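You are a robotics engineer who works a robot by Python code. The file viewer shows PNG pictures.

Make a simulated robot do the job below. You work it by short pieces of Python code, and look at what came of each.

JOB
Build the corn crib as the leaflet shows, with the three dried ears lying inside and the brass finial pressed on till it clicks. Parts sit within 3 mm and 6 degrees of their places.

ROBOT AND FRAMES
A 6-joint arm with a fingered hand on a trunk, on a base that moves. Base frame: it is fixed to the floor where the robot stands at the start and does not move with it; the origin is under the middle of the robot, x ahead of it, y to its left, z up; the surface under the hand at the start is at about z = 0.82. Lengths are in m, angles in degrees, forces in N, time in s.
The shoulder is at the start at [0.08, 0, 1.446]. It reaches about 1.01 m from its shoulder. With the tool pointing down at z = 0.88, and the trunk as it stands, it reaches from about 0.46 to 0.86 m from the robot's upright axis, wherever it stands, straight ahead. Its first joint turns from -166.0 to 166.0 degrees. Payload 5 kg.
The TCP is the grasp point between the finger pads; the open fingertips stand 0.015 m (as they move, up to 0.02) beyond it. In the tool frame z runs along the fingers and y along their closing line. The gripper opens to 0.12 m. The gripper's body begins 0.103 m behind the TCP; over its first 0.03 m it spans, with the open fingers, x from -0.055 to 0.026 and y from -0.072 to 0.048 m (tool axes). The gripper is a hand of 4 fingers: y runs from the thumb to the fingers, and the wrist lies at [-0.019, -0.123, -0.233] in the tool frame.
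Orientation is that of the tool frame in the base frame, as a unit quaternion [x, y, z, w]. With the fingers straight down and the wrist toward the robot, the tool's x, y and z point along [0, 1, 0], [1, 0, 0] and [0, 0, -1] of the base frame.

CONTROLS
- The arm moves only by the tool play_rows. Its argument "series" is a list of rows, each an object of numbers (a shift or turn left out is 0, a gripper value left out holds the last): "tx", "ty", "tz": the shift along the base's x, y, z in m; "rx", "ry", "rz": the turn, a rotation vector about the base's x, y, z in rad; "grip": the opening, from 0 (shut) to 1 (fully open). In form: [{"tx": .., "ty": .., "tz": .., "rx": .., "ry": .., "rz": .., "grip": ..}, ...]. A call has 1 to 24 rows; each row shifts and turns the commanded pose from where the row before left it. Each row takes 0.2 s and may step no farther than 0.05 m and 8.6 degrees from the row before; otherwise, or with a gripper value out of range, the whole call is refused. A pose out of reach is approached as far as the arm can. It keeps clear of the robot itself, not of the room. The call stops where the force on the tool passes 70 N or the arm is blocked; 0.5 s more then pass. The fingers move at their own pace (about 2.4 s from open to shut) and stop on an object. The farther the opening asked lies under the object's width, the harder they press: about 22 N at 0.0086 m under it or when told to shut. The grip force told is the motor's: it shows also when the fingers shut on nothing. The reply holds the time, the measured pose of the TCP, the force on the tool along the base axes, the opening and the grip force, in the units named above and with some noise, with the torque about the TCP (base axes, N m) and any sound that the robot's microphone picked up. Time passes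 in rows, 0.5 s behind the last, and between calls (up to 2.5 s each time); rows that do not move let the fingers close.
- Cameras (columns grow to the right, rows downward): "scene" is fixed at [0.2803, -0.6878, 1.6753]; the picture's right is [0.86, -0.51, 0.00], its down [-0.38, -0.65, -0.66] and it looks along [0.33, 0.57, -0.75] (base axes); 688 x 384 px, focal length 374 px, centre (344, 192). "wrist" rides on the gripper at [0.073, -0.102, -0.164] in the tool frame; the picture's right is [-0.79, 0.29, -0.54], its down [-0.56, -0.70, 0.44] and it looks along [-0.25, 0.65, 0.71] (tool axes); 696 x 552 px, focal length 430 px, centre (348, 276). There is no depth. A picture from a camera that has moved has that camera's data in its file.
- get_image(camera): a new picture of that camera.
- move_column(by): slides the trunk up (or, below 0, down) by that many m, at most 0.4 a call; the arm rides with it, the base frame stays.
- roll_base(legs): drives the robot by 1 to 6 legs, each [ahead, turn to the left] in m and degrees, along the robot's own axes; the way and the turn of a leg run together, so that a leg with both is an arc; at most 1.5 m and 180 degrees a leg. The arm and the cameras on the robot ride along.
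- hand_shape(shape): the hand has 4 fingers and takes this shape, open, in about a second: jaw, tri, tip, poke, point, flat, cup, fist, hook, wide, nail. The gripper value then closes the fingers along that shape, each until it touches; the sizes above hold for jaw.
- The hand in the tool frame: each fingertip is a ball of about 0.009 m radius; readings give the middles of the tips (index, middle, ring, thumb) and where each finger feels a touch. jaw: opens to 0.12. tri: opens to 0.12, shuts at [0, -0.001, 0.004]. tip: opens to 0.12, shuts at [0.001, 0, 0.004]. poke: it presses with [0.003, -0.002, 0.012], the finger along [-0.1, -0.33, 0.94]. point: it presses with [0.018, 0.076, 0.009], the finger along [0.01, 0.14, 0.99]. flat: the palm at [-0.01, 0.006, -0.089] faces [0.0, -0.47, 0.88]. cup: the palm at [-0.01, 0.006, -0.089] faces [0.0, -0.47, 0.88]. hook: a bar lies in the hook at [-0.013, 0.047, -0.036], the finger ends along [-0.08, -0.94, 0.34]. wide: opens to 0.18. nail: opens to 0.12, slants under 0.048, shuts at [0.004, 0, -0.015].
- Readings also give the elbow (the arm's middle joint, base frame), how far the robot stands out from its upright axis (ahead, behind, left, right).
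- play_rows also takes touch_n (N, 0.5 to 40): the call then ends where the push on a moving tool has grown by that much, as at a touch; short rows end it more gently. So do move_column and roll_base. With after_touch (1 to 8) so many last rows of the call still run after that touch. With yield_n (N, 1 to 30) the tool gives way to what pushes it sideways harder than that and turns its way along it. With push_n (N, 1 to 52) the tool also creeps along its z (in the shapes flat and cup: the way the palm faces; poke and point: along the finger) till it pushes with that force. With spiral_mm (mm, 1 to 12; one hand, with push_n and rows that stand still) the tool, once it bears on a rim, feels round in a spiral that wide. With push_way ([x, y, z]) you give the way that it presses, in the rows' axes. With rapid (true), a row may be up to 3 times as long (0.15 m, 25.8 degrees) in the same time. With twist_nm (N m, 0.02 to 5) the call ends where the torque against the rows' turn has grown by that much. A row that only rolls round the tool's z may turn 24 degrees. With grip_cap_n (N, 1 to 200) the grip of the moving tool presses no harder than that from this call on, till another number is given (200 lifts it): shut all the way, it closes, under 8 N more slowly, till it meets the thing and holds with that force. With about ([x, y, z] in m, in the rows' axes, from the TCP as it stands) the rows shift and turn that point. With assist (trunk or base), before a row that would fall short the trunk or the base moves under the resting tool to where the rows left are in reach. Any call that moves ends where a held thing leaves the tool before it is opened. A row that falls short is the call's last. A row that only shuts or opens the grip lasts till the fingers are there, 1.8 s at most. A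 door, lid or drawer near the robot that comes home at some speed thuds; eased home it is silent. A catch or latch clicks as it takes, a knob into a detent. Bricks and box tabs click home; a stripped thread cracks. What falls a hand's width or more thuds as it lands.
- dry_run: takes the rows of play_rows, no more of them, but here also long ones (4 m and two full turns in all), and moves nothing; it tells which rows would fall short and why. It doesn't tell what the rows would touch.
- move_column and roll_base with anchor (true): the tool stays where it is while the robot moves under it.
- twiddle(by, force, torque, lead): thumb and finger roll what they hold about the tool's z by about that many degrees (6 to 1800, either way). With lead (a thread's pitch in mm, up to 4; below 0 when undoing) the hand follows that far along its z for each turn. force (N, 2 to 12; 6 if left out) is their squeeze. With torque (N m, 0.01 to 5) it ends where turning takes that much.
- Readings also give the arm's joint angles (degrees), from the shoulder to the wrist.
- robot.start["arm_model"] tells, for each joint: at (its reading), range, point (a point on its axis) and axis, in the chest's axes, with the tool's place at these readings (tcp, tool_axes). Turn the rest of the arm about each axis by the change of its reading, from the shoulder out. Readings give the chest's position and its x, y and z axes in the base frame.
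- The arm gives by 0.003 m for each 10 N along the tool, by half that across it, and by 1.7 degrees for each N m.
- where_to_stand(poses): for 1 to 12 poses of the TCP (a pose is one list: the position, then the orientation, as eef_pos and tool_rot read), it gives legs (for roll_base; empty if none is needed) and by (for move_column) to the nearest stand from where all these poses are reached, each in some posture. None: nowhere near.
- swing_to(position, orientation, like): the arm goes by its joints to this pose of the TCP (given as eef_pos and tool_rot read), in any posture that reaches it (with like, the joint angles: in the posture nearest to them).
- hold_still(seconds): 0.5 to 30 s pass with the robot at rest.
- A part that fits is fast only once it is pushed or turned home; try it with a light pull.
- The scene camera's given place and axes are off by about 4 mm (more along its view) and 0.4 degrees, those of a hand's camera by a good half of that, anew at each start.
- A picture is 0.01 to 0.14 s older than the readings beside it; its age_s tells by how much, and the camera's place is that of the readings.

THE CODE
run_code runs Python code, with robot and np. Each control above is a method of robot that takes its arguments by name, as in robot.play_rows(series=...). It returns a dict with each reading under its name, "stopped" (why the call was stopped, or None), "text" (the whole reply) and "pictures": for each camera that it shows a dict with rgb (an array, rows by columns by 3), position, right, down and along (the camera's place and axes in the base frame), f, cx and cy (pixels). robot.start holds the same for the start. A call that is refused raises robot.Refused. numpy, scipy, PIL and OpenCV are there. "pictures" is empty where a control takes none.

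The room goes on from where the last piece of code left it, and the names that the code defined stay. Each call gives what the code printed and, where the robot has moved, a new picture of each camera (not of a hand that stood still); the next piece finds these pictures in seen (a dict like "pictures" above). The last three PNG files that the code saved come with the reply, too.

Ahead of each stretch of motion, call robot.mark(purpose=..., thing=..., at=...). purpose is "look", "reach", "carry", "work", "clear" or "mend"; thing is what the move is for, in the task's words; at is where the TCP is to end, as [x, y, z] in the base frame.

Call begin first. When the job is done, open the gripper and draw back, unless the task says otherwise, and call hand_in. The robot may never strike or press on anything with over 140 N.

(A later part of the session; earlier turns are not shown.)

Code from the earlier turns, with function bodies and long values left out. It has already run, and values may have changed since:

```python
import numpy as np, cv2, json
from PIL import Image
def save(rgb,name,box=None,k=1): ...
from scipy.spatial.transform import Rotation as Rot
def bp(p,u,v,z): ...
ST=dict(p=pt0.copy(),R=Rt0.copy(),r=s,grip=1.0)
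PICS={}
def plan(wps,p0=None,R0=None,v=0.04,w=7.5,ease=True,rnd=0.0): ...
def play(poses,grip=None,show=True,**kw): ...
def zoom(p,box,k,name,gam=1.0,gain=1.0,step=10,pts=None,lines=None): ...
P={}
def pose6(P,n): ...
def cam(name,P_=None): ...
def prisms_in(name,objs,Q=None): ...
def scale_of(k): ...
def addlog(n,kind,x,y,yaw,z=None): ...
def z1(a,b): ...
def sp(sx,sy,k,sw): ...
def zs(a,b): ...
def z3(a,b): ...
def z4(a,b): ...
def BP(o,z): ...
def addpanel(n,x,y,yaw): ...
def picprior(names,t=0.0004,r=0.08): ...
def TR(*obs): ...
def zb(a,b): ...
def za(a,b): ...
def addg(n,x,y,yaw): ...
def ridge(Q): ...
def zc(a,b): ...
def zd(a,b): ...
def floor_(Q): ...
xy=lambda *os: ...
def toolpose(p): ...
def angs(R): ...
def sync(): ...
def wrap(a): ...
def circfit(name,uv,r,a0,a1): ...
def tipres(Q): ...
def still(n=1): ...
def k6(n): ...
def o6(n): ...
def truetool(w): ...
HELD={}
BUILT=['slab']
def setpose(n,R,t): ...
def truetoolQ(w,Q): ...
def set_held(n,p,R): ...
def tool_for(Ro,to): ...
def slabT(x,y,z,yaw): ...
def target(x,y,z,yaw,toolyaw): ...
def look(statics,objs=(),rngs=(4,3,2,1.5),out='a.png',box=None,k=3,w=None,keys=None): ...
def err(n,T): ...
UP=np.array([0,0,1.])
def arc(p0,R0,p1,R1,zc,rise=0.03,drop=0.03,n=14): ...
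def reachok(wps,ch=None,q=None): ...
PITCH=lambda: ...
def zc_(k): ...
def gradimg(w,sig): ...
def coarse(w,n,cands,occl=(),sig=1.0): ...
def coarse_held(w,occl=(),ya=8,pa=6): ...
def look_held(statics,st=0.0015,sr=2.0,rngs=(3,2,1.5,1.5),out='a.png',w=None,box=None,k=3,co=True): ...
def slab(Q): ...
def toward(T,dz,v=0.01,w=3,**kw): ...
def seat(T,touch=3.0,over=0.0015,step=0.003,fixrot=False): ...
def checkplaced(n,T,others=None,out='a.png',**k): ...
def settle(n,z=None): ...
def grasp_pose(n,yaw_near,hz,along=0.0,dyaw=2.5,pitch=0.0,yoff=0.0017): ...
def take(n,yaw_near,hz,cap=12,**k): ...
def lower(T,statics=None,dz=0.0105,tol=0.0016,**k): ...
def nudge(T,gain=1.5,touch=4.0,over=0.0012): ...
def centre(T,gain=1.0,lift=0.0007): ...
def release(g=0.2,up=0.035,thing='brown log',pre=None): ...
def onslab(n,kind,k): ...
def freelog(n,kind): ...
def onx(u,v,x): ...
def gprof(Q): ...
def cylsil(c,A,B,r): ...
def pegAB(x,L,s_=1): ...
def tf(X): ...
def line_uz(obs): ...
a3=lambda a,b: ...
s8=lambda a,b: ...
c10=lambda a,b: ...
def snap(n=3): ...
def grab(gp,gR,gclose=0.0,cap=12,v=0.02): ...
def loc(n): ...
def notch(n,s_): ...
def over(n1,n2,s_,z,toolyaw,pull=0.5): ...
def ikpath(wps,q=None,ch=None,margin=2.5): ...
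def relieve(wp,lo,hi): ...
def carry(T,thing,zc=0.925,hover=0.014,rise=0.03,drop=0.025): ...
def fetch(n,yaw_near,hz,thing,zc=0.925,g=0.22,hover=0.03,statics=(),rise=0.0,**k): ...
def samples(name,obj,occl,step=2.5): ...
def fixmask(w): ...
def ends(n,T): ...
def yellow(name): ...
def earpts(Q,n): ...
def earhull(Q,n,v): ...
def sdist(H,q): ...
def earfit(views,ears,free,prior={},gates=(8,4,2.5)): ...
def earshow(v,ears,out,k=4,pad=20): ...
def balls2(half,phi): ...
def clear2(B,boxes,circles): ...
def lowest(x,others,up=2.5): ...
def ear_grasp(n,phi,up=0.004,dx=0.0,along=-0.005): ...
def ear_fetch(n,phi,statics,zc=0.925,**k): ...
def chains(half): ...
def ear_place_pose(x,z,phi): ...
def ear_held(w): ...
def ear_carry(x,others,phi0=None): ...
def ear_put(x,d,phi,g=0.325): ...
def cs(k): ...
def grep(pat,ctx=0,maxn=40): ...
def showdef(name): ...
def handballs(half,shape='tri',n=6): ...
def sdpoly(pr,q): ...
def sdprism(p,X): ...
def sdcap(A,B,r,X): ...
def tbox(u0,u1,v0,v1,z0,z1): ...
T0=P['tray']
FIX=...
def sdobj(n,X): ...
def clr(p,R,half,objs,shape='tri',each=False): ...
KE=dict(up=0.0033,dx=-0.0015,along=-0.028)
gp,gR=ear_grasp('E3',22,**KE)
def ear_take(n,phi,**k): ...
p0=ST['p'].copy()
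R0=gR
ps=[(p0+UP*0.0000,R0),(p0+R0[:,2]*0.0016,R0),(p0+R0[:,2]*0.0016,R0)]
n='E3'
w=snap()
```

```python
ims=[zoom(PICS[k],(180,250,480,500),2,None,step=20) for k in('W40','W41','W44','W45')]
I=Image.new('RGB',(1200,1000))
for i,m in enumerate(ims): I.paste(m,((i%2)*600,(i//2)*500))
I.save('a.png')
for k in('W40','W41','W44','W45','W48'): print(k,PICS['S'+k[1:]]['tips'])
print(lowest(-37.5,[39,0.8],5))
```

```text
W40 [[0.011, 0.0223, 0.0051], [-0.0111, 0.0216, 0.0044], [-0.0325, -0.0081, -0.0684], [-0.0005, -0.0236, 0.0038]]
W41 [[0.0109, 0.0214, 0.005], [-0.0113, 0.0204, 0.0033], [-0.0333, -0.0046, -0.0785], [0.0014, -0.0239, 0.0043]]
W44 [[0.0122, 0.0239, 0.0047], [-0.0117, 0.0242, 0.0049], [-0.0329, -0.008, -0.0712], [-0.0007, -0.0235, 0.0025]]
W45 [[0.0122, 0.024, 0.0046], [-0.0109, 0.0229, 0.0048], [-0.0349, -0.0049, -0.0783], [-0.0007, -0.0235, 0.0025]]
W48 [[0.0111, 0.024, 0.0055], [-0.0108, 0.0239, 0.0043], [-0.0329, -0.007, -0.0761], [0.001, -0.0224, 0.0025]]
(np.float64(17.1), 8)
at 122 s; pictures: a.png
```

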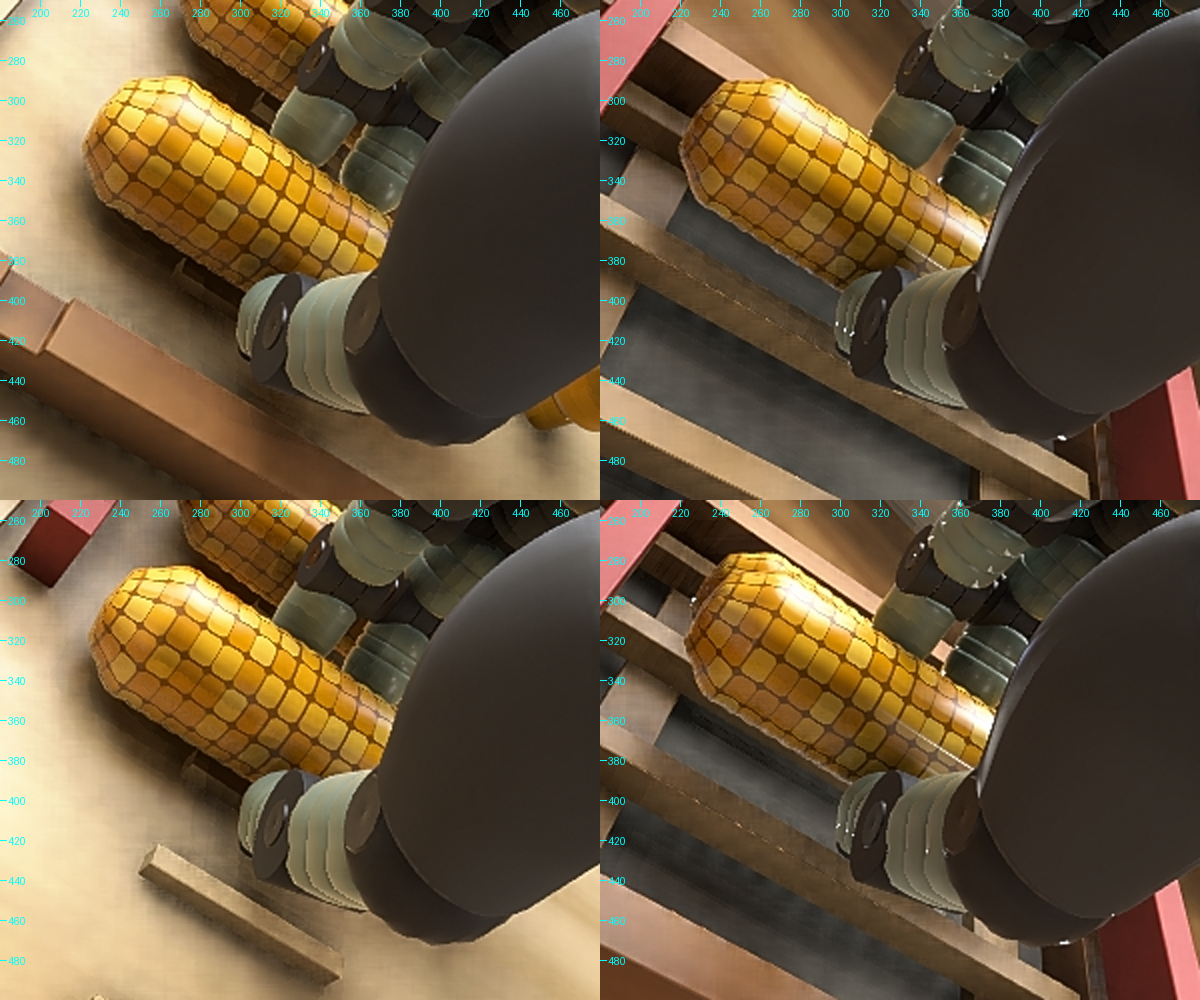

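```python
_hb=handballs
def handballs(half,shape='tri',n=6):
    B=_hb(half,shape,n);f,t=chains(half);xs={'tri':(12,-12),'jaw':(8,-14,-36),'tip':(2,)}[shape]
    ex=[(x,f[0,0]-1.0,f[0,1]+1.5,9) for x in xs]+[(1,t[0,0]+0.5,t[0,1]+3.8,9)]
    return np.r_[B,np.array(ex)/1000]
print([clr(ST['p']+UP*h,ST['R'],24,['G1','P1','sill'],each=True) for h in(0,0.02,0.05,0.08)])
d,phi=ear_carry(-0.0372,[39.0,0.8])
print(ST['r']['text'])
```

```text
[{'G1': 4.5, 'P1': 30.4, 'sill': 89.6}, {'G1': 15.5, 'P1': 30.4, 'sill': 80.4}, {'G1': 34.1, 'P1': 37.5, 'sill': 74.1}, {'G1': 58.1, 'P1': 49.2, 'sill': 74.0}]
fall 16.6 phi 8
ik err 0.0 qmin [-36.  -1.  97.  -9. -67.   6.] qmax [ -3.   9. 110.  -6. -43.  12.] end [-36.   9.  97.  -9. -61.  12.]
t=124.7 p=[0.6356, 0.3379, 0.8975] F=[-0.2, -0.5, -1.0] T=[0.05, -0.02, 0.01] w=0.028 gf=11.9 q=[-35.8, 8.8, 0.0, 98.5, -8.4, -63.6, 11.3] stop=None | touch: [[0.0124, 0.0171, 0.0058], [-0.0109, 0.0175, 0.006], -, [0.0002, -0.0145, 0.0049]] ; joints allow a turn about the tool's z of: [150.0, -180.0]
W49 [0.6354 0.3389 0.8982] [25.18 -7.5  -0.  ]
W49.tx=-1.17±0.23; W49.ty=-0.86±0.15; W49.tz=-0.35±0.09; W49.rx=-0.21±0.04; W49.ry=0.31±0.05; W49.rz=0.03±0.02
W49/slab:226,0.66  W49/B4:57,0.20  W49/B5:191,0.35  W49/FL:201,0.60  W49/R1:288,0.30  W49/R2:83,0.25
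{'E3.x': 0.6491, 'E3.y': 0.3156, 'E3.yaw': -68.1738} [('W49', 'E3', 103)] 0.91
in hand [-27.1328   1.6183  10.0854] [-177.01    0.69  157.81]
ear in slab axes [-37.1   1.8  50.5] -2.4
t: 124.7
eef_pos: [0.6356, 0.3379, 0.8975]
tool_rot: [0.535, 0.843, 0.054, 0.036]
contact_force: [-0.2, -0.5, -1.0]
wrist_torque: [0.05, -0.02, 0.01]
gripper_width: 0.028
gripper_force: 11.9
shape: tri
fingertips: [[0.0114, 0.0238, 0.0045], [-0.0108, 0.0239, 0.0046], [-0.0343, -0.0049, -0.0769], [0.0012, -0.022, 0.0032]]
touch: [[0.0124, 0.0171, 0.0058], [-0.0109, 0.0175, 0.006], -, [0.0002, -0.0145, 0.0049]]
joint angles: [-35.8, 8.8, 0.0, 98.5, -8.4, -63.6, 11.3]
elbow: [0.2346, 0.0595, 1.0485]
joints allow a turn about the tool's z of: [150.0, -180.0]
trunk travel left (down, up): [-0.725, 0.115]
robot x, y, heading: [0.0779, 0.0021, 0.0]
stands out: [0.633, 0.296, 0.383, 0.338]
chest position: [0.0722, -0.0007, 1.4461]
chest axes: [[1.0, 0.0008, -0.0001], [-0.0008, 1.0, 0.0001], [0.0001, -0.0001, 1.0]]
at 125 s; pictures: scene, wrist, a.png
```

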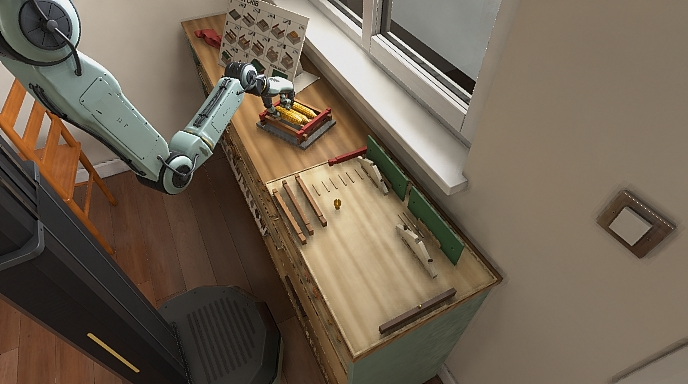

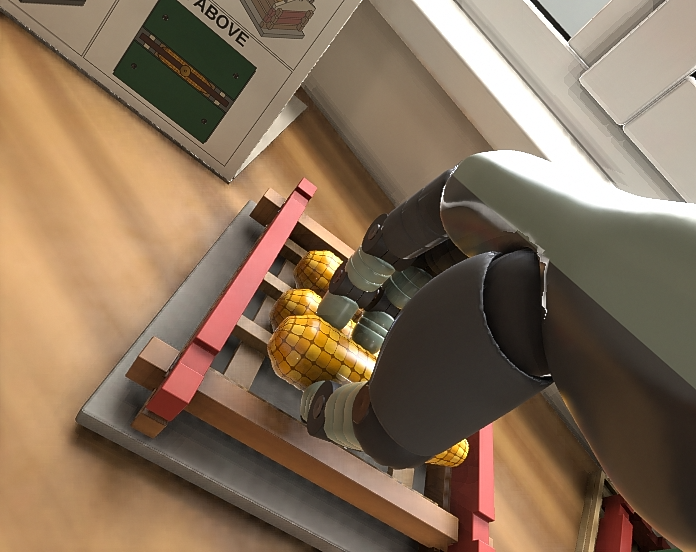

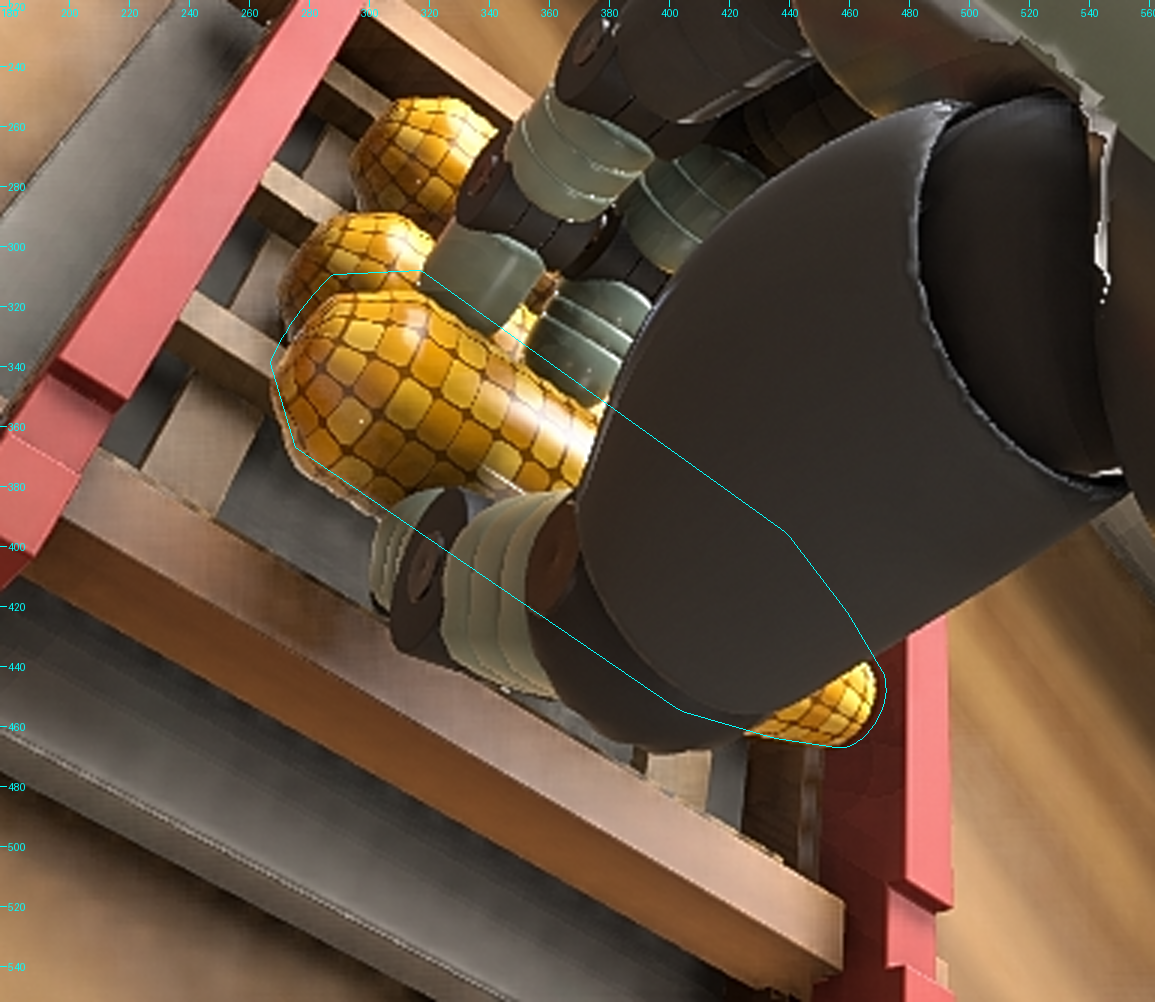

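```python
HELD['t']=np.array([-0.0286,0.0004,0.0102]);HELD['R']=Rot.from_euler('ZYX',[-179.34,0.38,157.81],degrees=True).as_matrix()
for dd in(18,16,15,14,13):
    tp,tR=ear_place_pose(-0.0372,0.0234+dd/1000,phi);print(dd,clr(tp,tR,23.5,['B5','E2','R1','FL'],each=True),clr(tp,tR,28,['B5','E2'],each=True))
w=ear_put(-0.0372,16,phi,g=0.315)
```

```text
18 {'B5': 0.5, 'E2': 4.8, 'R1': 29.0, 'FL': 16.6} {'B5': -0.0, 'E2': 3.0}
16 {'B5': -1.5, 'E2': 3.2, 'R1': 28.9, 'FL': 14.6} {'B5': -2.0, 'E2': 1.3}
15 {'B5': -2.5, 'E2': 2.4, 'R1': 28.9, 'FL': 13.6} {'B5': -3.0, 'E2': 0.4}
14 {'B5': -3.5, 'E2': 1.7, 'R1': 28.9, 'FL': 12.6} {'B5': -4.0, 'E2': -0.4}
13 {'B5': -4.5, 'E2': 0.9, 'R1': 28.8, 'FL': 11.6} {'B5': -5.0, 'E2': -1.3}
t=125.7 p=[0.638, 0.3397, 0.8879] F=[0.4, 1.1, 0.2] T=[-0.03, -0.03, 0.0] w=0.028 gf=11.6 q=[-35.6, 8.6, 0.0, 96.9, -8.2, -61.2, 11.6] stop=None | touch: [[0.0125, 0.0169, 0.0061], [-0.0114, 0.0166, 0.0054], -, [0.0009, -0.0151, 0.005]] ; joints allow a turn about the tool's z of: [150.0, -180.0]
t=128.0 p=[0.6373, 0.3371, 0.9287] F=[-0.3, 0.2, -0.2] T=[-0.02, 0.0, 0.02] w=0.0373 gf=0.2 q=[-35.6, 9.5, 0.0, 102.5, -7.7, -67.6, 10.5] stop=None | joints allow a turn about the tool's z of: [110.0, -160.0]
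W50 [0.6373 0.3379 0.9284] [25.07 -8.02  0.33]
W50.tx=-2.56±0.25; W50.ty=-0.33±0.18; W50.tz=-0.10±0.10; W50.rx=-0.07±0.04; W50.ry=0.26±0.05; W50.rz=-0.16±0.03
W50/slab:223,0.35  W50/B4:59,0.21  W50/B5:177,0.21  W50/FL:256,0.45  W50/R1:286,0.41  W50/R2:61,0.31
{'E3.x': 0.6521, 'E3.y': 0.3162, 'E3.yaw': -66.6215} [('W50', 'E3', 279)] 1.16
ear in slab axes [-34.    1.2  23.4] -0.8
at 128 s; pictures: scene, wrist, a.png
```

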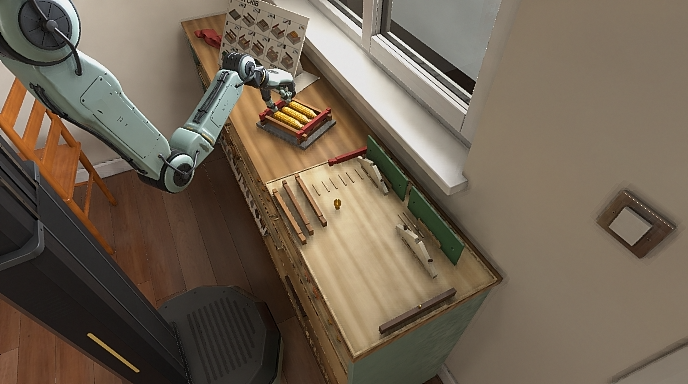

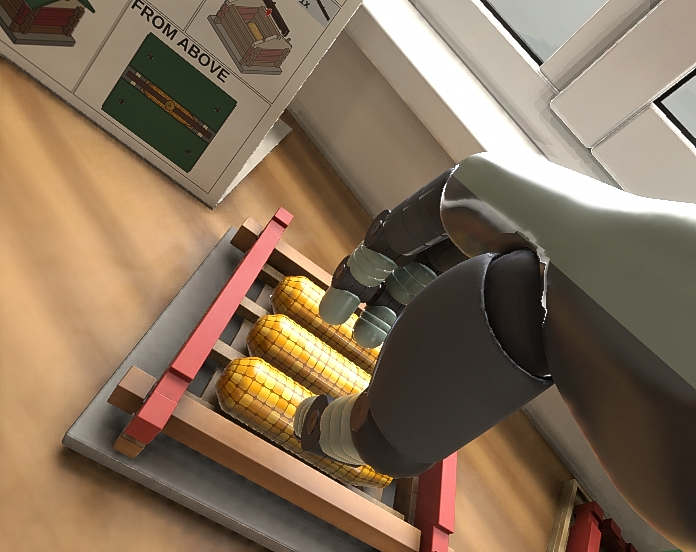

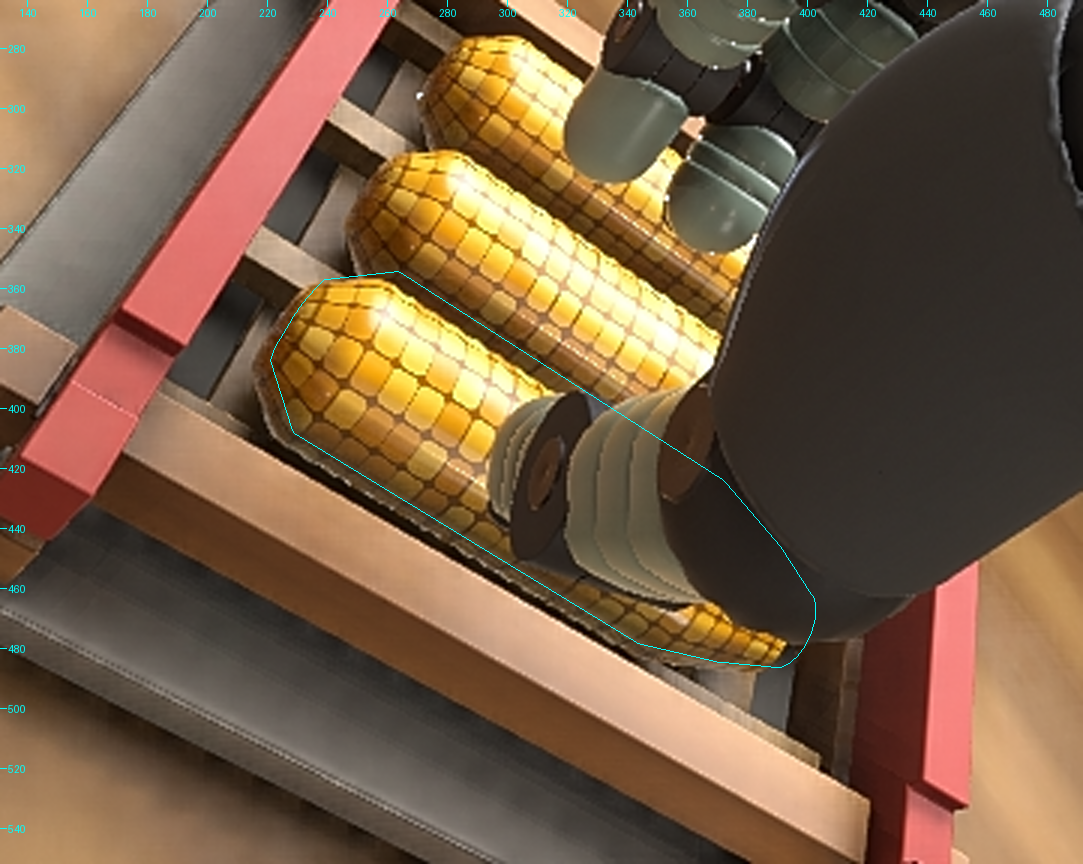

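```python
setpose('E3',*slabT(-0.0368,0.0008,0.0234,-90.5))
for n in ['fetch','take','grab','grasp_pose','carry','lower','seat','nudge','release','checkplaced','over','look_held','toward','arc']: showdef(n)
a=np.mean([PICS[k]['rgb'][95:150,255:340].astype(float) for k in('S43','S44')],0);b=np.mean([PICS[k]['rgb'][95:150,255:340].astype(float) for k in('S47','S48')],0)
c=PICS['S50']['rgb'][95:150,255:340].astype(float)
save(np.concatenate([a,b,c,np.clip(128+3*(c-b),0,255)],1),'a.png',k=5)
```

```text
# fetch code53 def fetch(n,yaw_near,hz,thing,zc=0.925,g=0.22,hover=0.03,statics=(),rise=0.0,**k):
    gp,gR=grasp_pose(n,yaw_near,hz,**k);wp=relieve(arc(ST['p'],ST['R'],gp+UP*hover,gR,zc,rise=rise,drop=0.02),0,10)
    if wp is None or not reachok(wp+[(gp,gR)]): return None
    robot.mark(purpose='reach',thing=thing,at=gp.tolist());go(wp,grip=g)
    return look(statics,[n],box=(0,100,560,552),k=2.6)

# take code31 def take(n,yaw_near,hz,cap=12,**k):
    gp,gR=grasp_pose(n,yaw_near,hz,**k);r=grab(gp,gR,cap=cap)
    w=snap();set_held(n,ST['p'],ST['R']);return w

# grab code49 def grab(gp,gR,gclose=0.0,cap=12,v=0.02):
    ps=plan([(gp,gR)],v=v);ps=ps+[ps[-1]]*2
    return play(ps,grip=[None]*(len(ps)-1)+[gclose],grip_cap_n=cap)

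# grasp_pose code30 def grasp_pose(n,yaw_near,hz,along=0.0,dyaw=2.5,pitch=0.0,yoff=0.0017):
    R,t=pose6(P,n);yaw=P[n+'.yaw']+90
    if abs(wrap(yaw-yaw_near))>90: yaw+=180
    Rt=Rd(wrap(yaw+dyaw),pitch);ax=Rd(wrap(yaw))[:,0]
    return t+UP*(hz-0.0045)+ax*along+Rt@np.array([0.0005,yoff,-0.0045]),Rt

# carry code50 def carry(T,thing,zc=0.925,hover=0.014,rise=0.03,drop=0.025):
    tp,tR=tool_for(*T);wp=relieve(arc(ST['p'],ST['R'],tp+UP*hover,tR,zc,rise=rise,drop=drop),1,11)
    if wp is None or not reachok(wp+[(tp,tR)]): return False
    robot.mark(purpose='carry',thing=thing,at=tp.tolist());go(wp);return True

# lower code32 def lower(T,statics=None,dz=0.0105,tol=0.0016,**k):
    statics=BUILT if statics is None else statics;n=HELD['n']
    toward(T,dz);w=look_held(statics,out='b.png',box=(60,120,560,552),k=2.4);err(n,T)
    Ro,to=pose6(P,n)
    if np.linalg.norm((to-T[1])[:2])>tol or abs(np.degrees(Rot.from_matrix(Ro@T[0].T).as_rotvec()[2]))>1.2: print('still off');return w
    seat(T,**k);w=look_held(statics);err(n,T);return w

# seat code28 def seat(T,touch=3.0,over=0.0015,step=0.003,fixrot=False):
    Ro,to=pose6(P,HELD['n']);dz=to[2]-T[1][2]
    tp,tR=tool_for(*T)
    if not fixrot:   # keep small tilts, correct only turn and place
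        a=np.degrees(Rot.from_matrix(T[0]@Ro.T).as_rotvec()[2]);tR=Rz(a)@ST['R'];tp=T[1]-tR@HELD['t']
    zs_=np.r_[dz-0.0005,np.arange(dz-0.0005-step,-over+0.0005,-step),-over]
    return play([(tp+UP*z,tR) for z in zs_],touch_n=touch)

# nudge code33 def nudge(T,gain=1.5,touch=4.0,over=0.0012):
    Ro,to=pose6(P,HELD['n']);a=gain*np.degrees(Rot.from_matrix(T[0]@Ro.T).as_rotvec()[2]);d=T[1]-to;dz=d[2];d=np.r_[d[:2]*gain,0]
    R=Rz(a)@ST['R'];p=to+Rz(a)@(ST['p']-to)+d;n=max(2,int(np.ceil((over-dz)/0.002)))
    return play([(p+UP*0.0003,R)]*2+[(p+UP*(dz-over)*(i+1)/n,R) for i in range(n)],touch_n=touch)

# release code34 def release(g=0.2,up=0.035,thing='brown log',pre=None):
    robot.mark(purpose='clear',thing=thing,at=(ST['p']+UP*up).tolist())
    pre=pre or [];p,R=pre[-1] if pre else (ST['p'].copy(),ST['R'].copy())
    ps=pre+[(p,R)]*2+plan([(p+UP*up,None)],p0=p,R0=R,v=0.02)
    r=play(ps,grip=[None]*len(pre)+[g]+[None]*(len(ps)-len(pre)-1))
    if HELD['n'] not in BUILT: BUILT.append(HELD['n'])
    return r

# checkplaced code29 def checkplaced(n,T,others=None,out='a.png',**k):
    others=[b for b in BUILT if b!=n] if others is None else others
    w=snap();setpose(n,*T)
    fit({w:others+[n]},k6(w)+o6(n),{**picprior([w],0.0008,0.15),n+'.roll':(P[n+'.roll'],0.7),n+'.z':(P[n+'.z'],0.001)},rngs=(4,3,2,1.5))
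    ST['p'],ST['R']=truetool(w);err(n,T)
    if out: overlay(w,others+[n],out=out,**{**dict(box=(0,120,560,552),k=2.6),**k})
    return w

# over code49 def over(n1,n2,s_,z,toolyaw,pull=0.5):
    """target on the notches of logs n1,n2 at their s_ end, drawn part way to the nominal place"""
    a,b=notch(n1,s_),notch(n2,s_);m=(a+b)/2;d=a-b
    if n1[0]=='B': nom=np.array([0,s_*P['cB']]);y0=0
    else: nom=np.array([s_*P['cR'],0]);y0=90
    ang=np.degrees(np.arctan2(d[1],d[0]));da=(ang-y0+90)%180-90
    xy_=m[:2]*(1-pull)+nom*pull;print('notches',a[:2]*1000,b[:2]*1000,'->',xy_*1000,round(da,2))
    return target(xy_[0],xy_[1],z,y0+da*(1-pull*0.5),toolyaw)

# look_held code25 def look_held(statics,st=0.0015,sr=2.0,rngs=(3,2,1.5,1.5),out='a.png',w=None,box=None,k=3,co=True):
    w=w or snap();n=HELD['n'];p,R=truetool(w);setpose(n,R@HELD['R'],p+R@HELD['t'])
    if co: coarse_held(w)
    if statics:
        fit({w:list(statics)},k6(w),picprior([w],0.0008,0.15),rngs=(5,3),occl={w:[n]},verbose=False)
        p,R=truetool(w);setpose(n,R@HELD['R'],p+R@HELD['t'])
    def ex(Q):
        p,R=truetoolQ(w,Q);Ro,to=pose6(Q,n)
        return np.r_[((to-p)@R-HELD['t'])/st,np.degrees(Rot.from_matrix(R.T@Ro@HELD['R'].T).as_rotvec())/sr]
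    fit({w:list(statics)+[n]},k6(w)+o6(n),picprior([w],0.0008,0.15),rngs=rngs,extra=ex)
    p,R=truetool(w);ST['p'],ST['R']=p,R;set_held(n,p,R)
    if out: overlay(w,list(statics)+[n],box=box or (60,120,560,552),k=k,out=out)
    return w

# toward code27 def toward(T,dz,v=0.01,w=3,**kw):
    tp,tR=tool_for(*T);ps=plan([(tp+UP*dz,tR)],v=v,w=w);return play(ps+[ps[-1]],**kw)

# arc code24 def arc(p0,R0,p1,R1,zc,rise=0.03,drop=0.03,n=14):
    """flowing path: straight up by rise, over at height zc, straight down by drop"""
    a=p0+UP*rise;b=p1+UP*drop;d=np.linalg.norm((b-a)[:2]);k=min(0.3,0.05/max(d,1e-3))
    ha=np.r_[a[:2],max(zc,a[2])];hb=np.r_[b[:2],max(zc,b[2])]
    m1=ha+(hb-ha)*k;m2=hb+(ha-hb)*k;pts=[]
    for s_ in(0,0.33,0.66,1): pts.append((1-s_)**2*a+2*s_*(1-s_)*ha+s_**2*m1)
    for s_ in np.linspace(0,1,6)[1:-1]: pts.append(m1+(m2-m1)*s_)
    for s_ in(0,0.33,0.66,1): pts.append((1-s_)**2*m2+2*s_*(1-s_)*hb+s_**2*b)
    pts=np.array(pts);u=np.r_[0,np.cumsum(np.linalg.norm(np.diff(pts[:,:2],axis=0),axis=1))];u=u/u[-1] if u[-1]>1e-6 else np.linspace(0,1,len(pts))
    sl=Slerp([0,1],Rot.from_matrix([R0,R1]));w=[(p,sl(min(1,x)).as_matrix()) for p,x in zip(pts,u)]
    if rise<1e-6: w=w[1:]
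    return w+([(p1,R1)] if drop>1e-6 else [])
at 128 s; pictures: a.png
```

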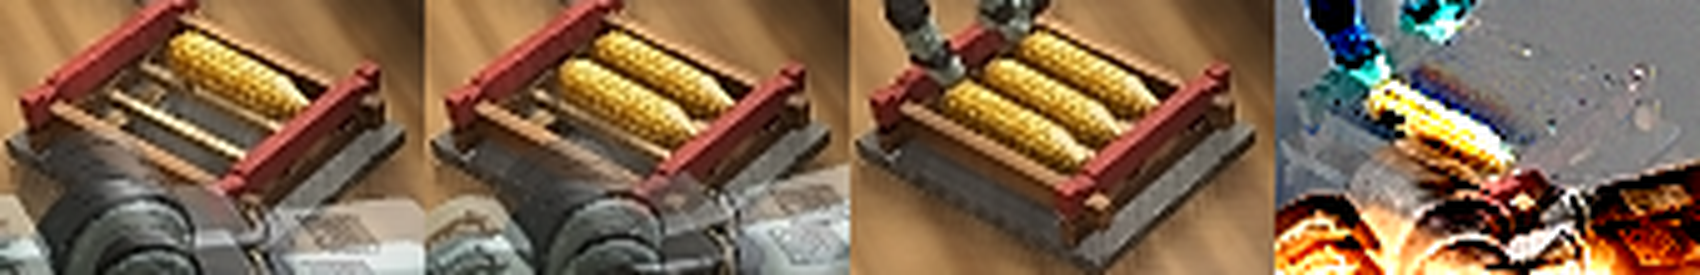

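```python
gp,gR=grasp_pose('B3',0,0.019,dyaw=2.5,yoff=0.0014)
print(gp,clr(gp,gR,22.5,['B2','floor','B3'],each=True),zc_(2))
w=fetch('B3',0,0.019,'brown log',statics=['B2','B1','R3','G1'],dyaw=2.5,yoff=0.0014)
```

```text
[ 0.5616 -0.0225  0.8473] {'B2': 3.2, 'floor': 2.8, 'B3': 6.5} 0.037224069671512934
ik err 0.0 qmin [-36. -13. 103.  -8. -79.  -8.] qmax [  8.   9. 126.   5. -66.  11.] end [  8. -13. 116.   5. -66.  -8.]
t=130.9 p=[0.5622, -0.0221, 0.8777] F=[0.1, 0.5, 0.5] T=[-0.03, -0.01, 0.03] w=0.0275 gf=0.1 q=[8.2, -11.9, 0.0, 120.4, 5.1, -71.5, -7.8] stop=None | joints allow a turn about the tool's z of: [90.0, -90.0]
W51 [ 0.5619 -0.021   0.8782] [-0.35 -0.33  0.04]
W51.tx=-0.78±0.23; W51.ty=0.23±0.13; W51.tz=-0.37±0.07; W51.rx=0.06±0.02; W51.ry=0.10±0.05; W51.rz=0.07±0.03; B3.x=560.22±0.06; B3.y=-23.02±0.07; B3.yaw=-93.32±0.04
W51/B2:227,0.48  W51/B1:213,0.29  W51/R3:218,0.17  W51/G1:170,0.17  W51/B3:244,0.32
at 131 s; pictures: scene, wrist, a.png
```

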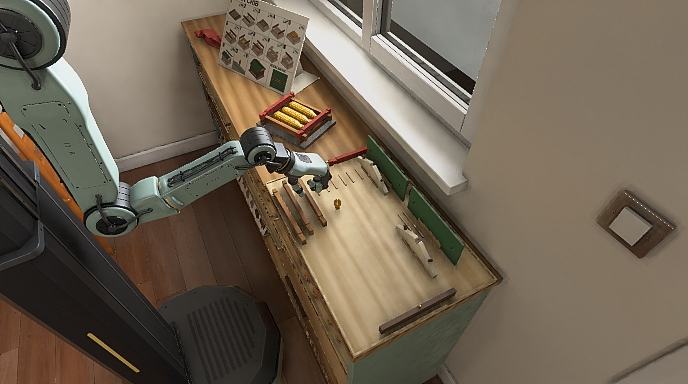

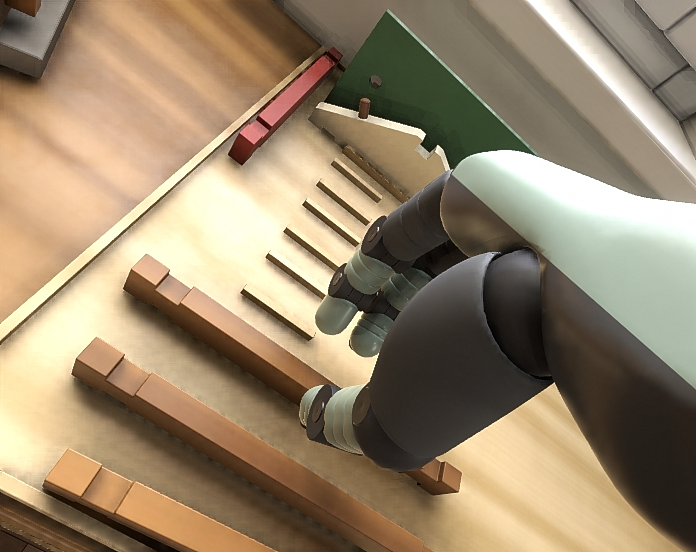

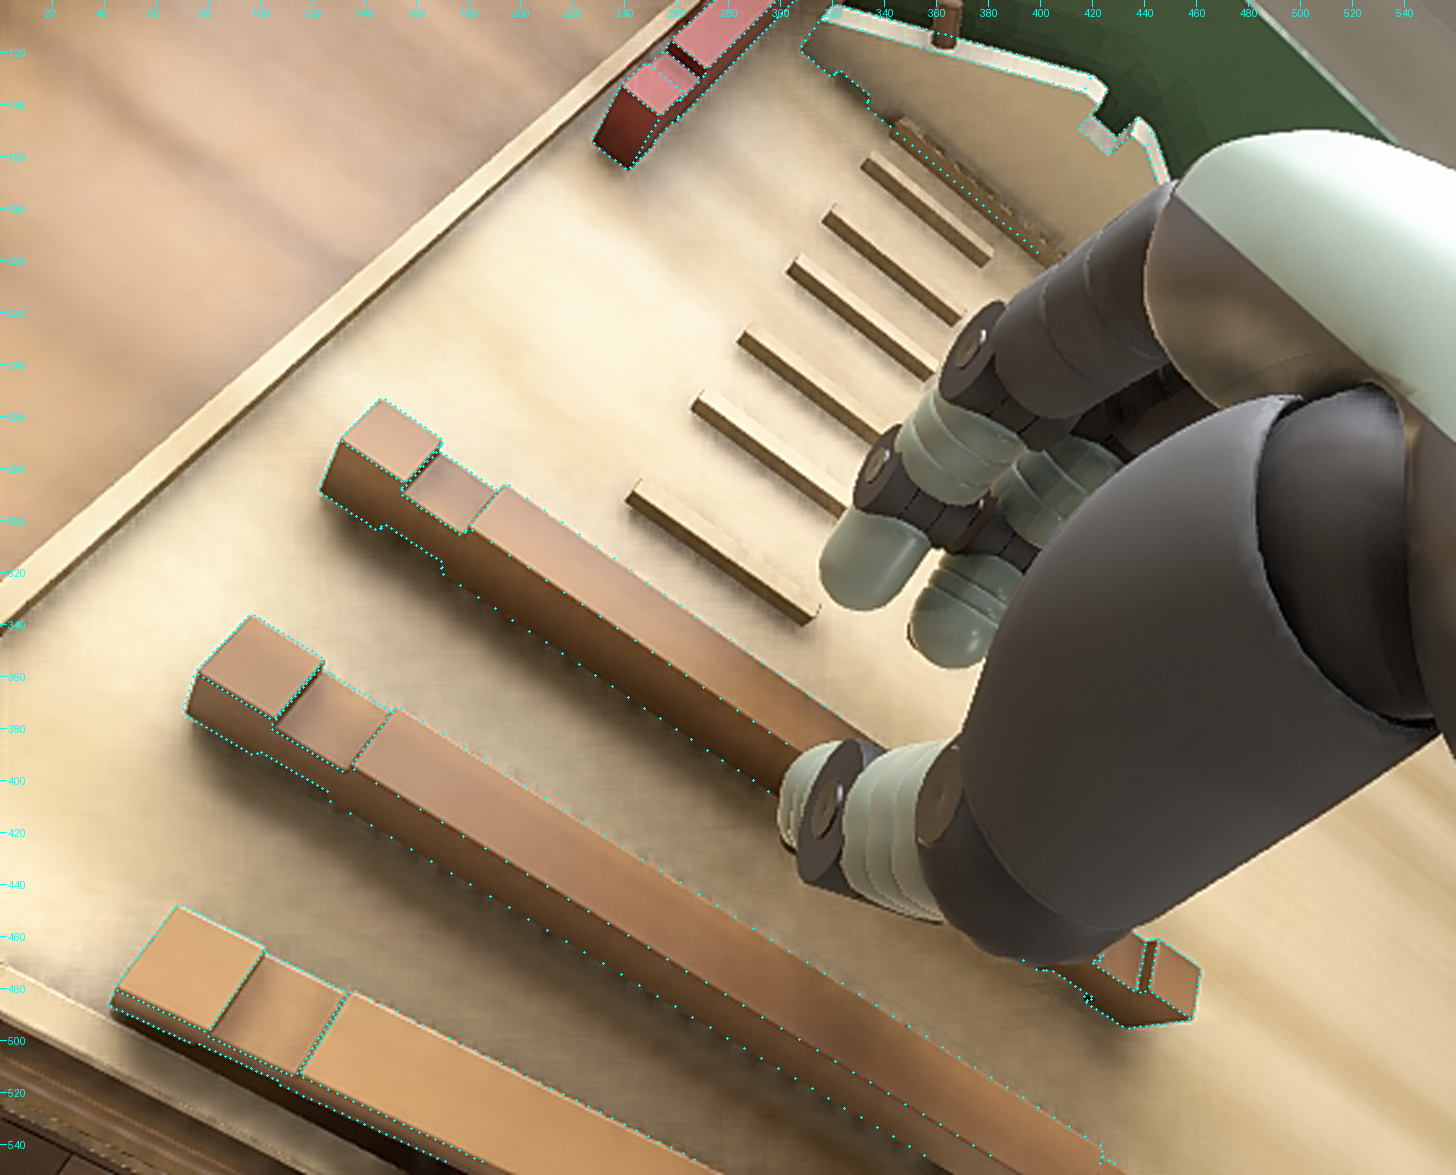

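```python
c=cam('W51');A=bp(c,241,293,T0);B=bp(c,312,340,T0);print(A,B,tf(A),tf(B),tf(bp(c,246,284.5,T0+0.005)))
u0=tf(A)[0];FIX['erail']=[tbox(u0,u0+0.004,tf(B)[1],tf(A)[1],0.8,T0+0.005)]
KB=dict(dyaw=2.5,yoff=0.0008)
gp,gR=grasp_pose('B3',0,0.019,**KB);o=clr(gp,gR,23,['B2','floor','B3','erail'],each=True);print(o)
if min(o.values())>0.5:
    take('B3',0,0.019,**KB);w=look_held(['B2','B1','R3','G1'],box=(0,100,560,552),k=2.4)
```

```text
[0.5955 0.0318 0.8283] [ 0.5946 -0.019   0.8283] [0.593  0.0627 0.8283] [0.5948 0.0119 0.8283] [0.5964 0.0634 0.8333]
{'B2': 2.3, 'floor': 2.8, 'B3': 6.7, 'erail': 3.9}
t=133.1 p=[0.5625, -0.0243, 0.8465] F=[0.6, 0.0, 0.7] T=[0.0, -0.02, 0.01] w=0.0087 gf=9.2 q=[8.6, -12.4, 0.0, 115.6, 5.3, -66.7, -8.1] stop=None | mean force: [0.25, -0.26, 0.16] ; touch: [[0.0112, 0.0026, 0.005], [-0.011, 0.0018, 0.0042], -, [0.0001, -0.009, 0.0036]] ; joints allow a turn about the tool's z of: [100.0, -100.0]
W52 [ 0.5623 -0.0231  0.8465] [-0.85  0.12  0.34]
in hand [-0.0928 -2.0374 18.1942] [-177.52    0.34 -179.87]
W53 [ 0.5623 -0.0231  0.8465] [-0.85  0.12  0.34]
coarse (np.float64(0.0), np.float64(0.0), 0, -0.001) 7.5
in hand [-0.0928 -3.0374 18.1942] [-177.52    0.34 -179.87]
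W53.tx=-0.93±0.16; W53.ty=0.56±0.12; W53.tz=-0.74±0.08; W53.rx=0.06±0.02; W53.ry=0.23±0.04; W53.rz=0.01±0.03; B3.x=558.28±0.15; B3.y=-23.02±0.07; B3.z=827.86±0.25; B3.yaw=-93.41±0.12; B3.pitch=-0.38±0.20; B3.roll=-0.84±0.27
W53/B2:263,0.49  W53/B1:243,0.24  W53/R3:221,0.17  W53/G1:188,0.16  W53/B3:260,0.26
in hand [-0.1345 -3.2899 18.9372] [-177.51    0.58  179.12]
at 133 s; pictures: scene, wrist, a.png
```

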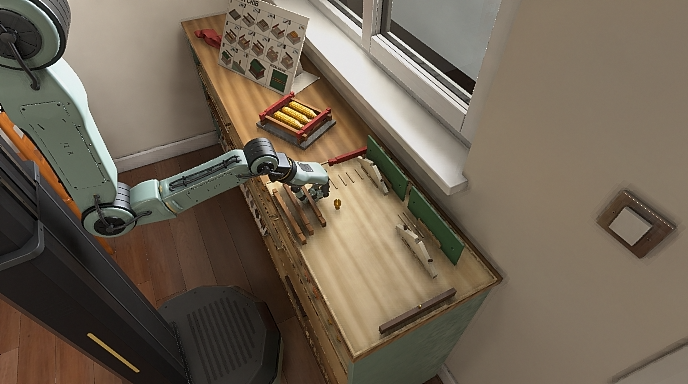

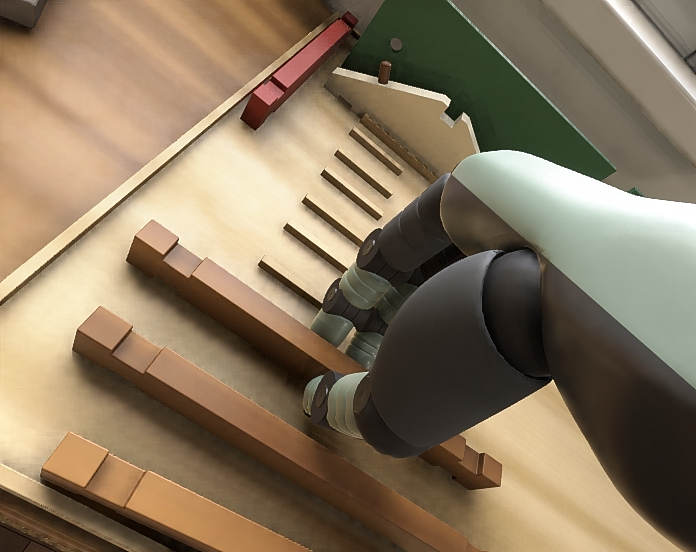

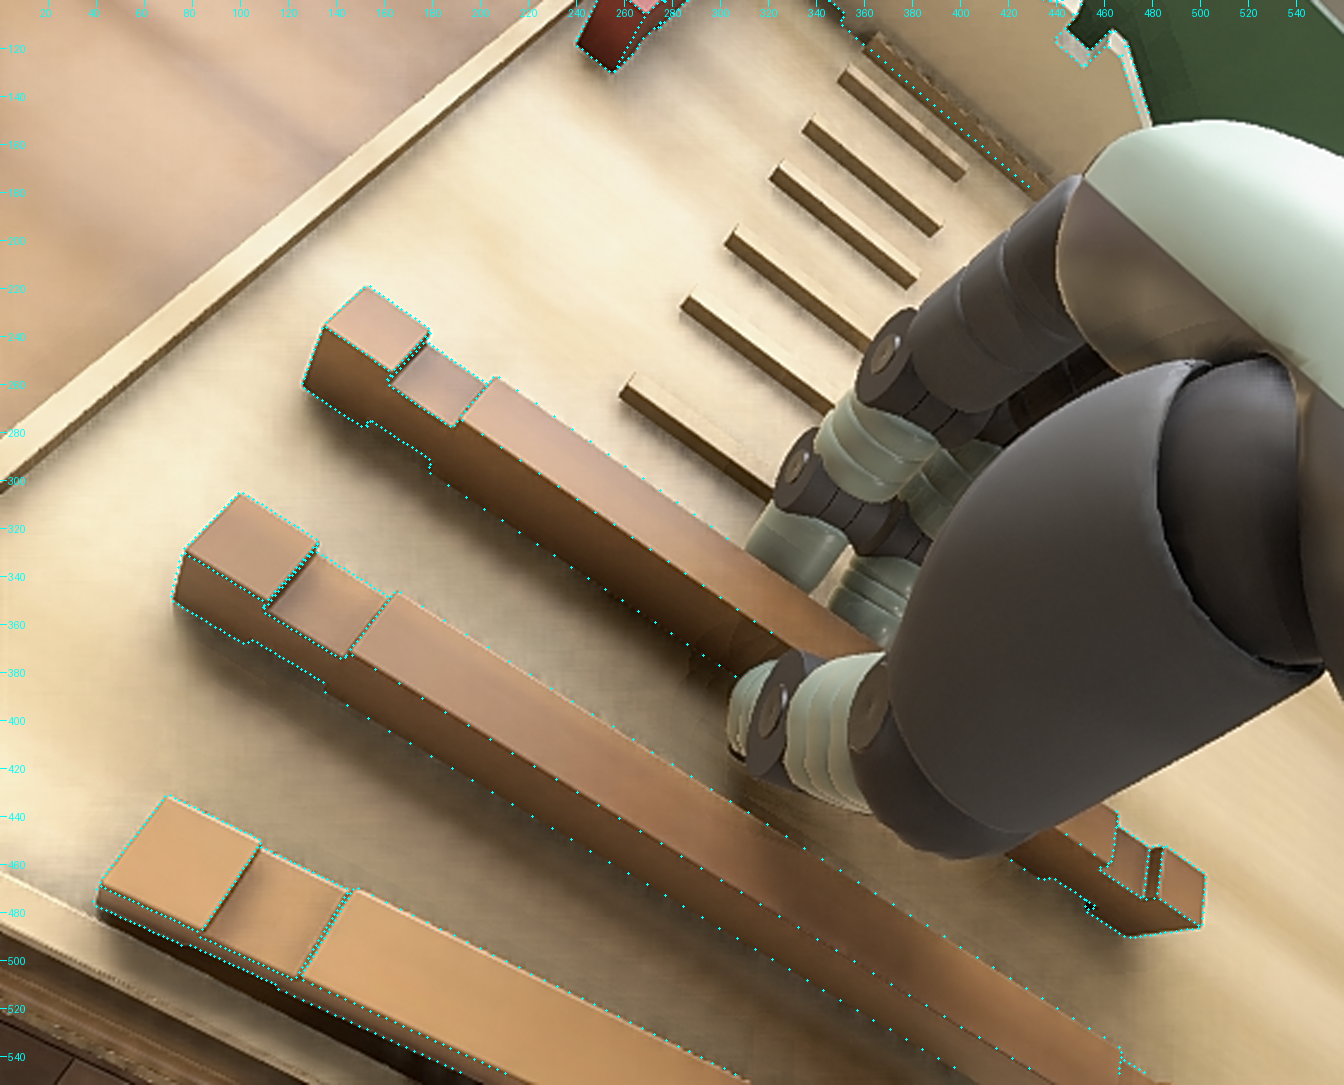

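```python
showdef('samples')
_pi=prisms_in
def earprisms():
    Rs,ts=pose6(P,'slab');a=np.linspace(0,2*np.pi,9)[:-1]+np.pi/8
    return [(np.c_[x+0.0185*np.cos(a),0.0234+0.0185*np.sin(a)],-0.058,0.06,Rs,ts) for x in(0.039,0.0008,-0.037)]
def prisms_in(name,objs,Q=None): return _pi(name,objs,Q)+(earprisms() if 'slab' in objs else [])
BUILT.remove('FL')
T=over('R1','R2',+1,zc_(2),27)
tp,tR=tool_for(*T);print(clr(tp,tR,14,['E1','B4','R1','R2'],each=True),clr(tp,tR,20,['E1','B4'],each=True))
if carry(T,'brown log',zc=0.93): w=look_held(BUILT);err('B3',T)
```

```text
# samples code55 def samples(name,obj,occl,step=2.5):
    c=cam(name);E=edges_of(OBJ[obj](P));idx=[];ts=[];H,Wd=c['rgb'].shape[:2];tt=np.linspace(0,1,41)
    X=E[:,0,None]+(E[:,1]-E[:,0])[:,None]*tt[None,:,None];dep=(X-c['position'])@c['along'];uv=proj(c,X)
    ins=(dep>0.03)&(uv[...,0]>-20)&(uv[...,0]<Wd+20)&(uv[...,1]>-20)&(uv[...,1]<H+20);Ts=[]
    for i in np.where(ins.sum(1)>=2)[0]:
        j=np.where(ins[i])[0];a,b=j[0],j[-1];d=uv[i,b]-uv[i,a];L=np.linalg.norm(d)
        if L<3.5: continue
        n=int(min(40,max(2,(L-3)/step)));m=1.5/L;idx+=[i]*n;ts+=list(tt[a]+(tt[b]-tt[a])*np.linspace(m,1-m,n));Ts+=[d/L]*n
    idx=np.array(idx,int);ts=np.array(ts)
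    if len(idx)==0: return idx,ts,np.zeros((0,2)),np.zeros((0,2))
    X=E[idx,0]+(E[idx,1]-E[idx,0])*ts[:,None];q=proj(c,X);T_=np.array(Ts)
    k=(q[:,0]>4)&(q[:,0]<Wd-4)&(q[:,1]>4)&(q[:,1]<H-4);m=PICS[name].get('mask')
    if m is not None: k[k]&=m[q[k,1].astype(int),q[k,0].astype(int)]>0
    if k.any(): k[k]&=~occluded(X[k],c['position'],occl)
    return idx[k],ts[k],q[k],T_[k]

notches [68.3877 84.1521] [ 68.0404 -84.8977] -> [68.1255 -0.1864] -0.12
{'E1': 4.9, 'B4': 8.7, 'R1': 56.9, 'R2': 51.7} {'E1': 2.0, 'B4': 11.3}
ik err 0.0 qmin [-30. -12.  71.  -3. -81.  -7.] qmax [  8.  29. 126.   5. -62.   5.] end [-30.  28.  71.  -2. -62.   4.]
t=136.4 p=[0.747, 0.3569, 0.9069] F=[-0.4, -0.6, -0.5] T=[0.02, -0.03, 0.01] w=0.0061 gf=12.0 q=[-29.7, 28.6, 0.0, 73.2, -1.6, -64.4, 3.4] stop=None | touch: [[0.011, 0.0036, 0.0048], [-0.0106, 0.0047, 0.0045], -, [-0.0001, -0.0076, 0.0041]] ; joints allow a turn about the tool's z of: [80.0, -70.0]
W54 [0.7476 0.3579 0.907 ] [26.61 -0.45  0.53]
coarse (np.float64(-4.5), np.float64(0.0), 0, 0.001) 8.42
in hand [-0.3922 -2.2692 18.9372] [177.99   0.58 179.12]
W54.tx=-0.57±0.33; W54.ty=0.10±0.35; W54.tz=-0.13±0.19; W54.rx=-0.10±0.09; W54.ry=-0.01±0.08; W54.rz=0.19±0.05; B3.x=745.21±0.16; B3.y=356.77±0.11; B3.z=887.44±0.28; B3.yaw=-61.64±0.12; B3.pitch=-0.04±0.20; B3.roll=-1.46±0.27
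W54/slab:106,0.21  W54/B4:76,0.25  W54/R1:129,0.61  W54/R2:109,0.25  W54/B3:262,0.20
in hand [-0.5728 -2.0947 19.0341] [178.07   0.66 178.11]
B3 off target (slab axes) mm [-0.64  0.12 11.96] deg [-0.09  1.46  4.23]
at 136 s; pictures: scene, wrist, a.png
```

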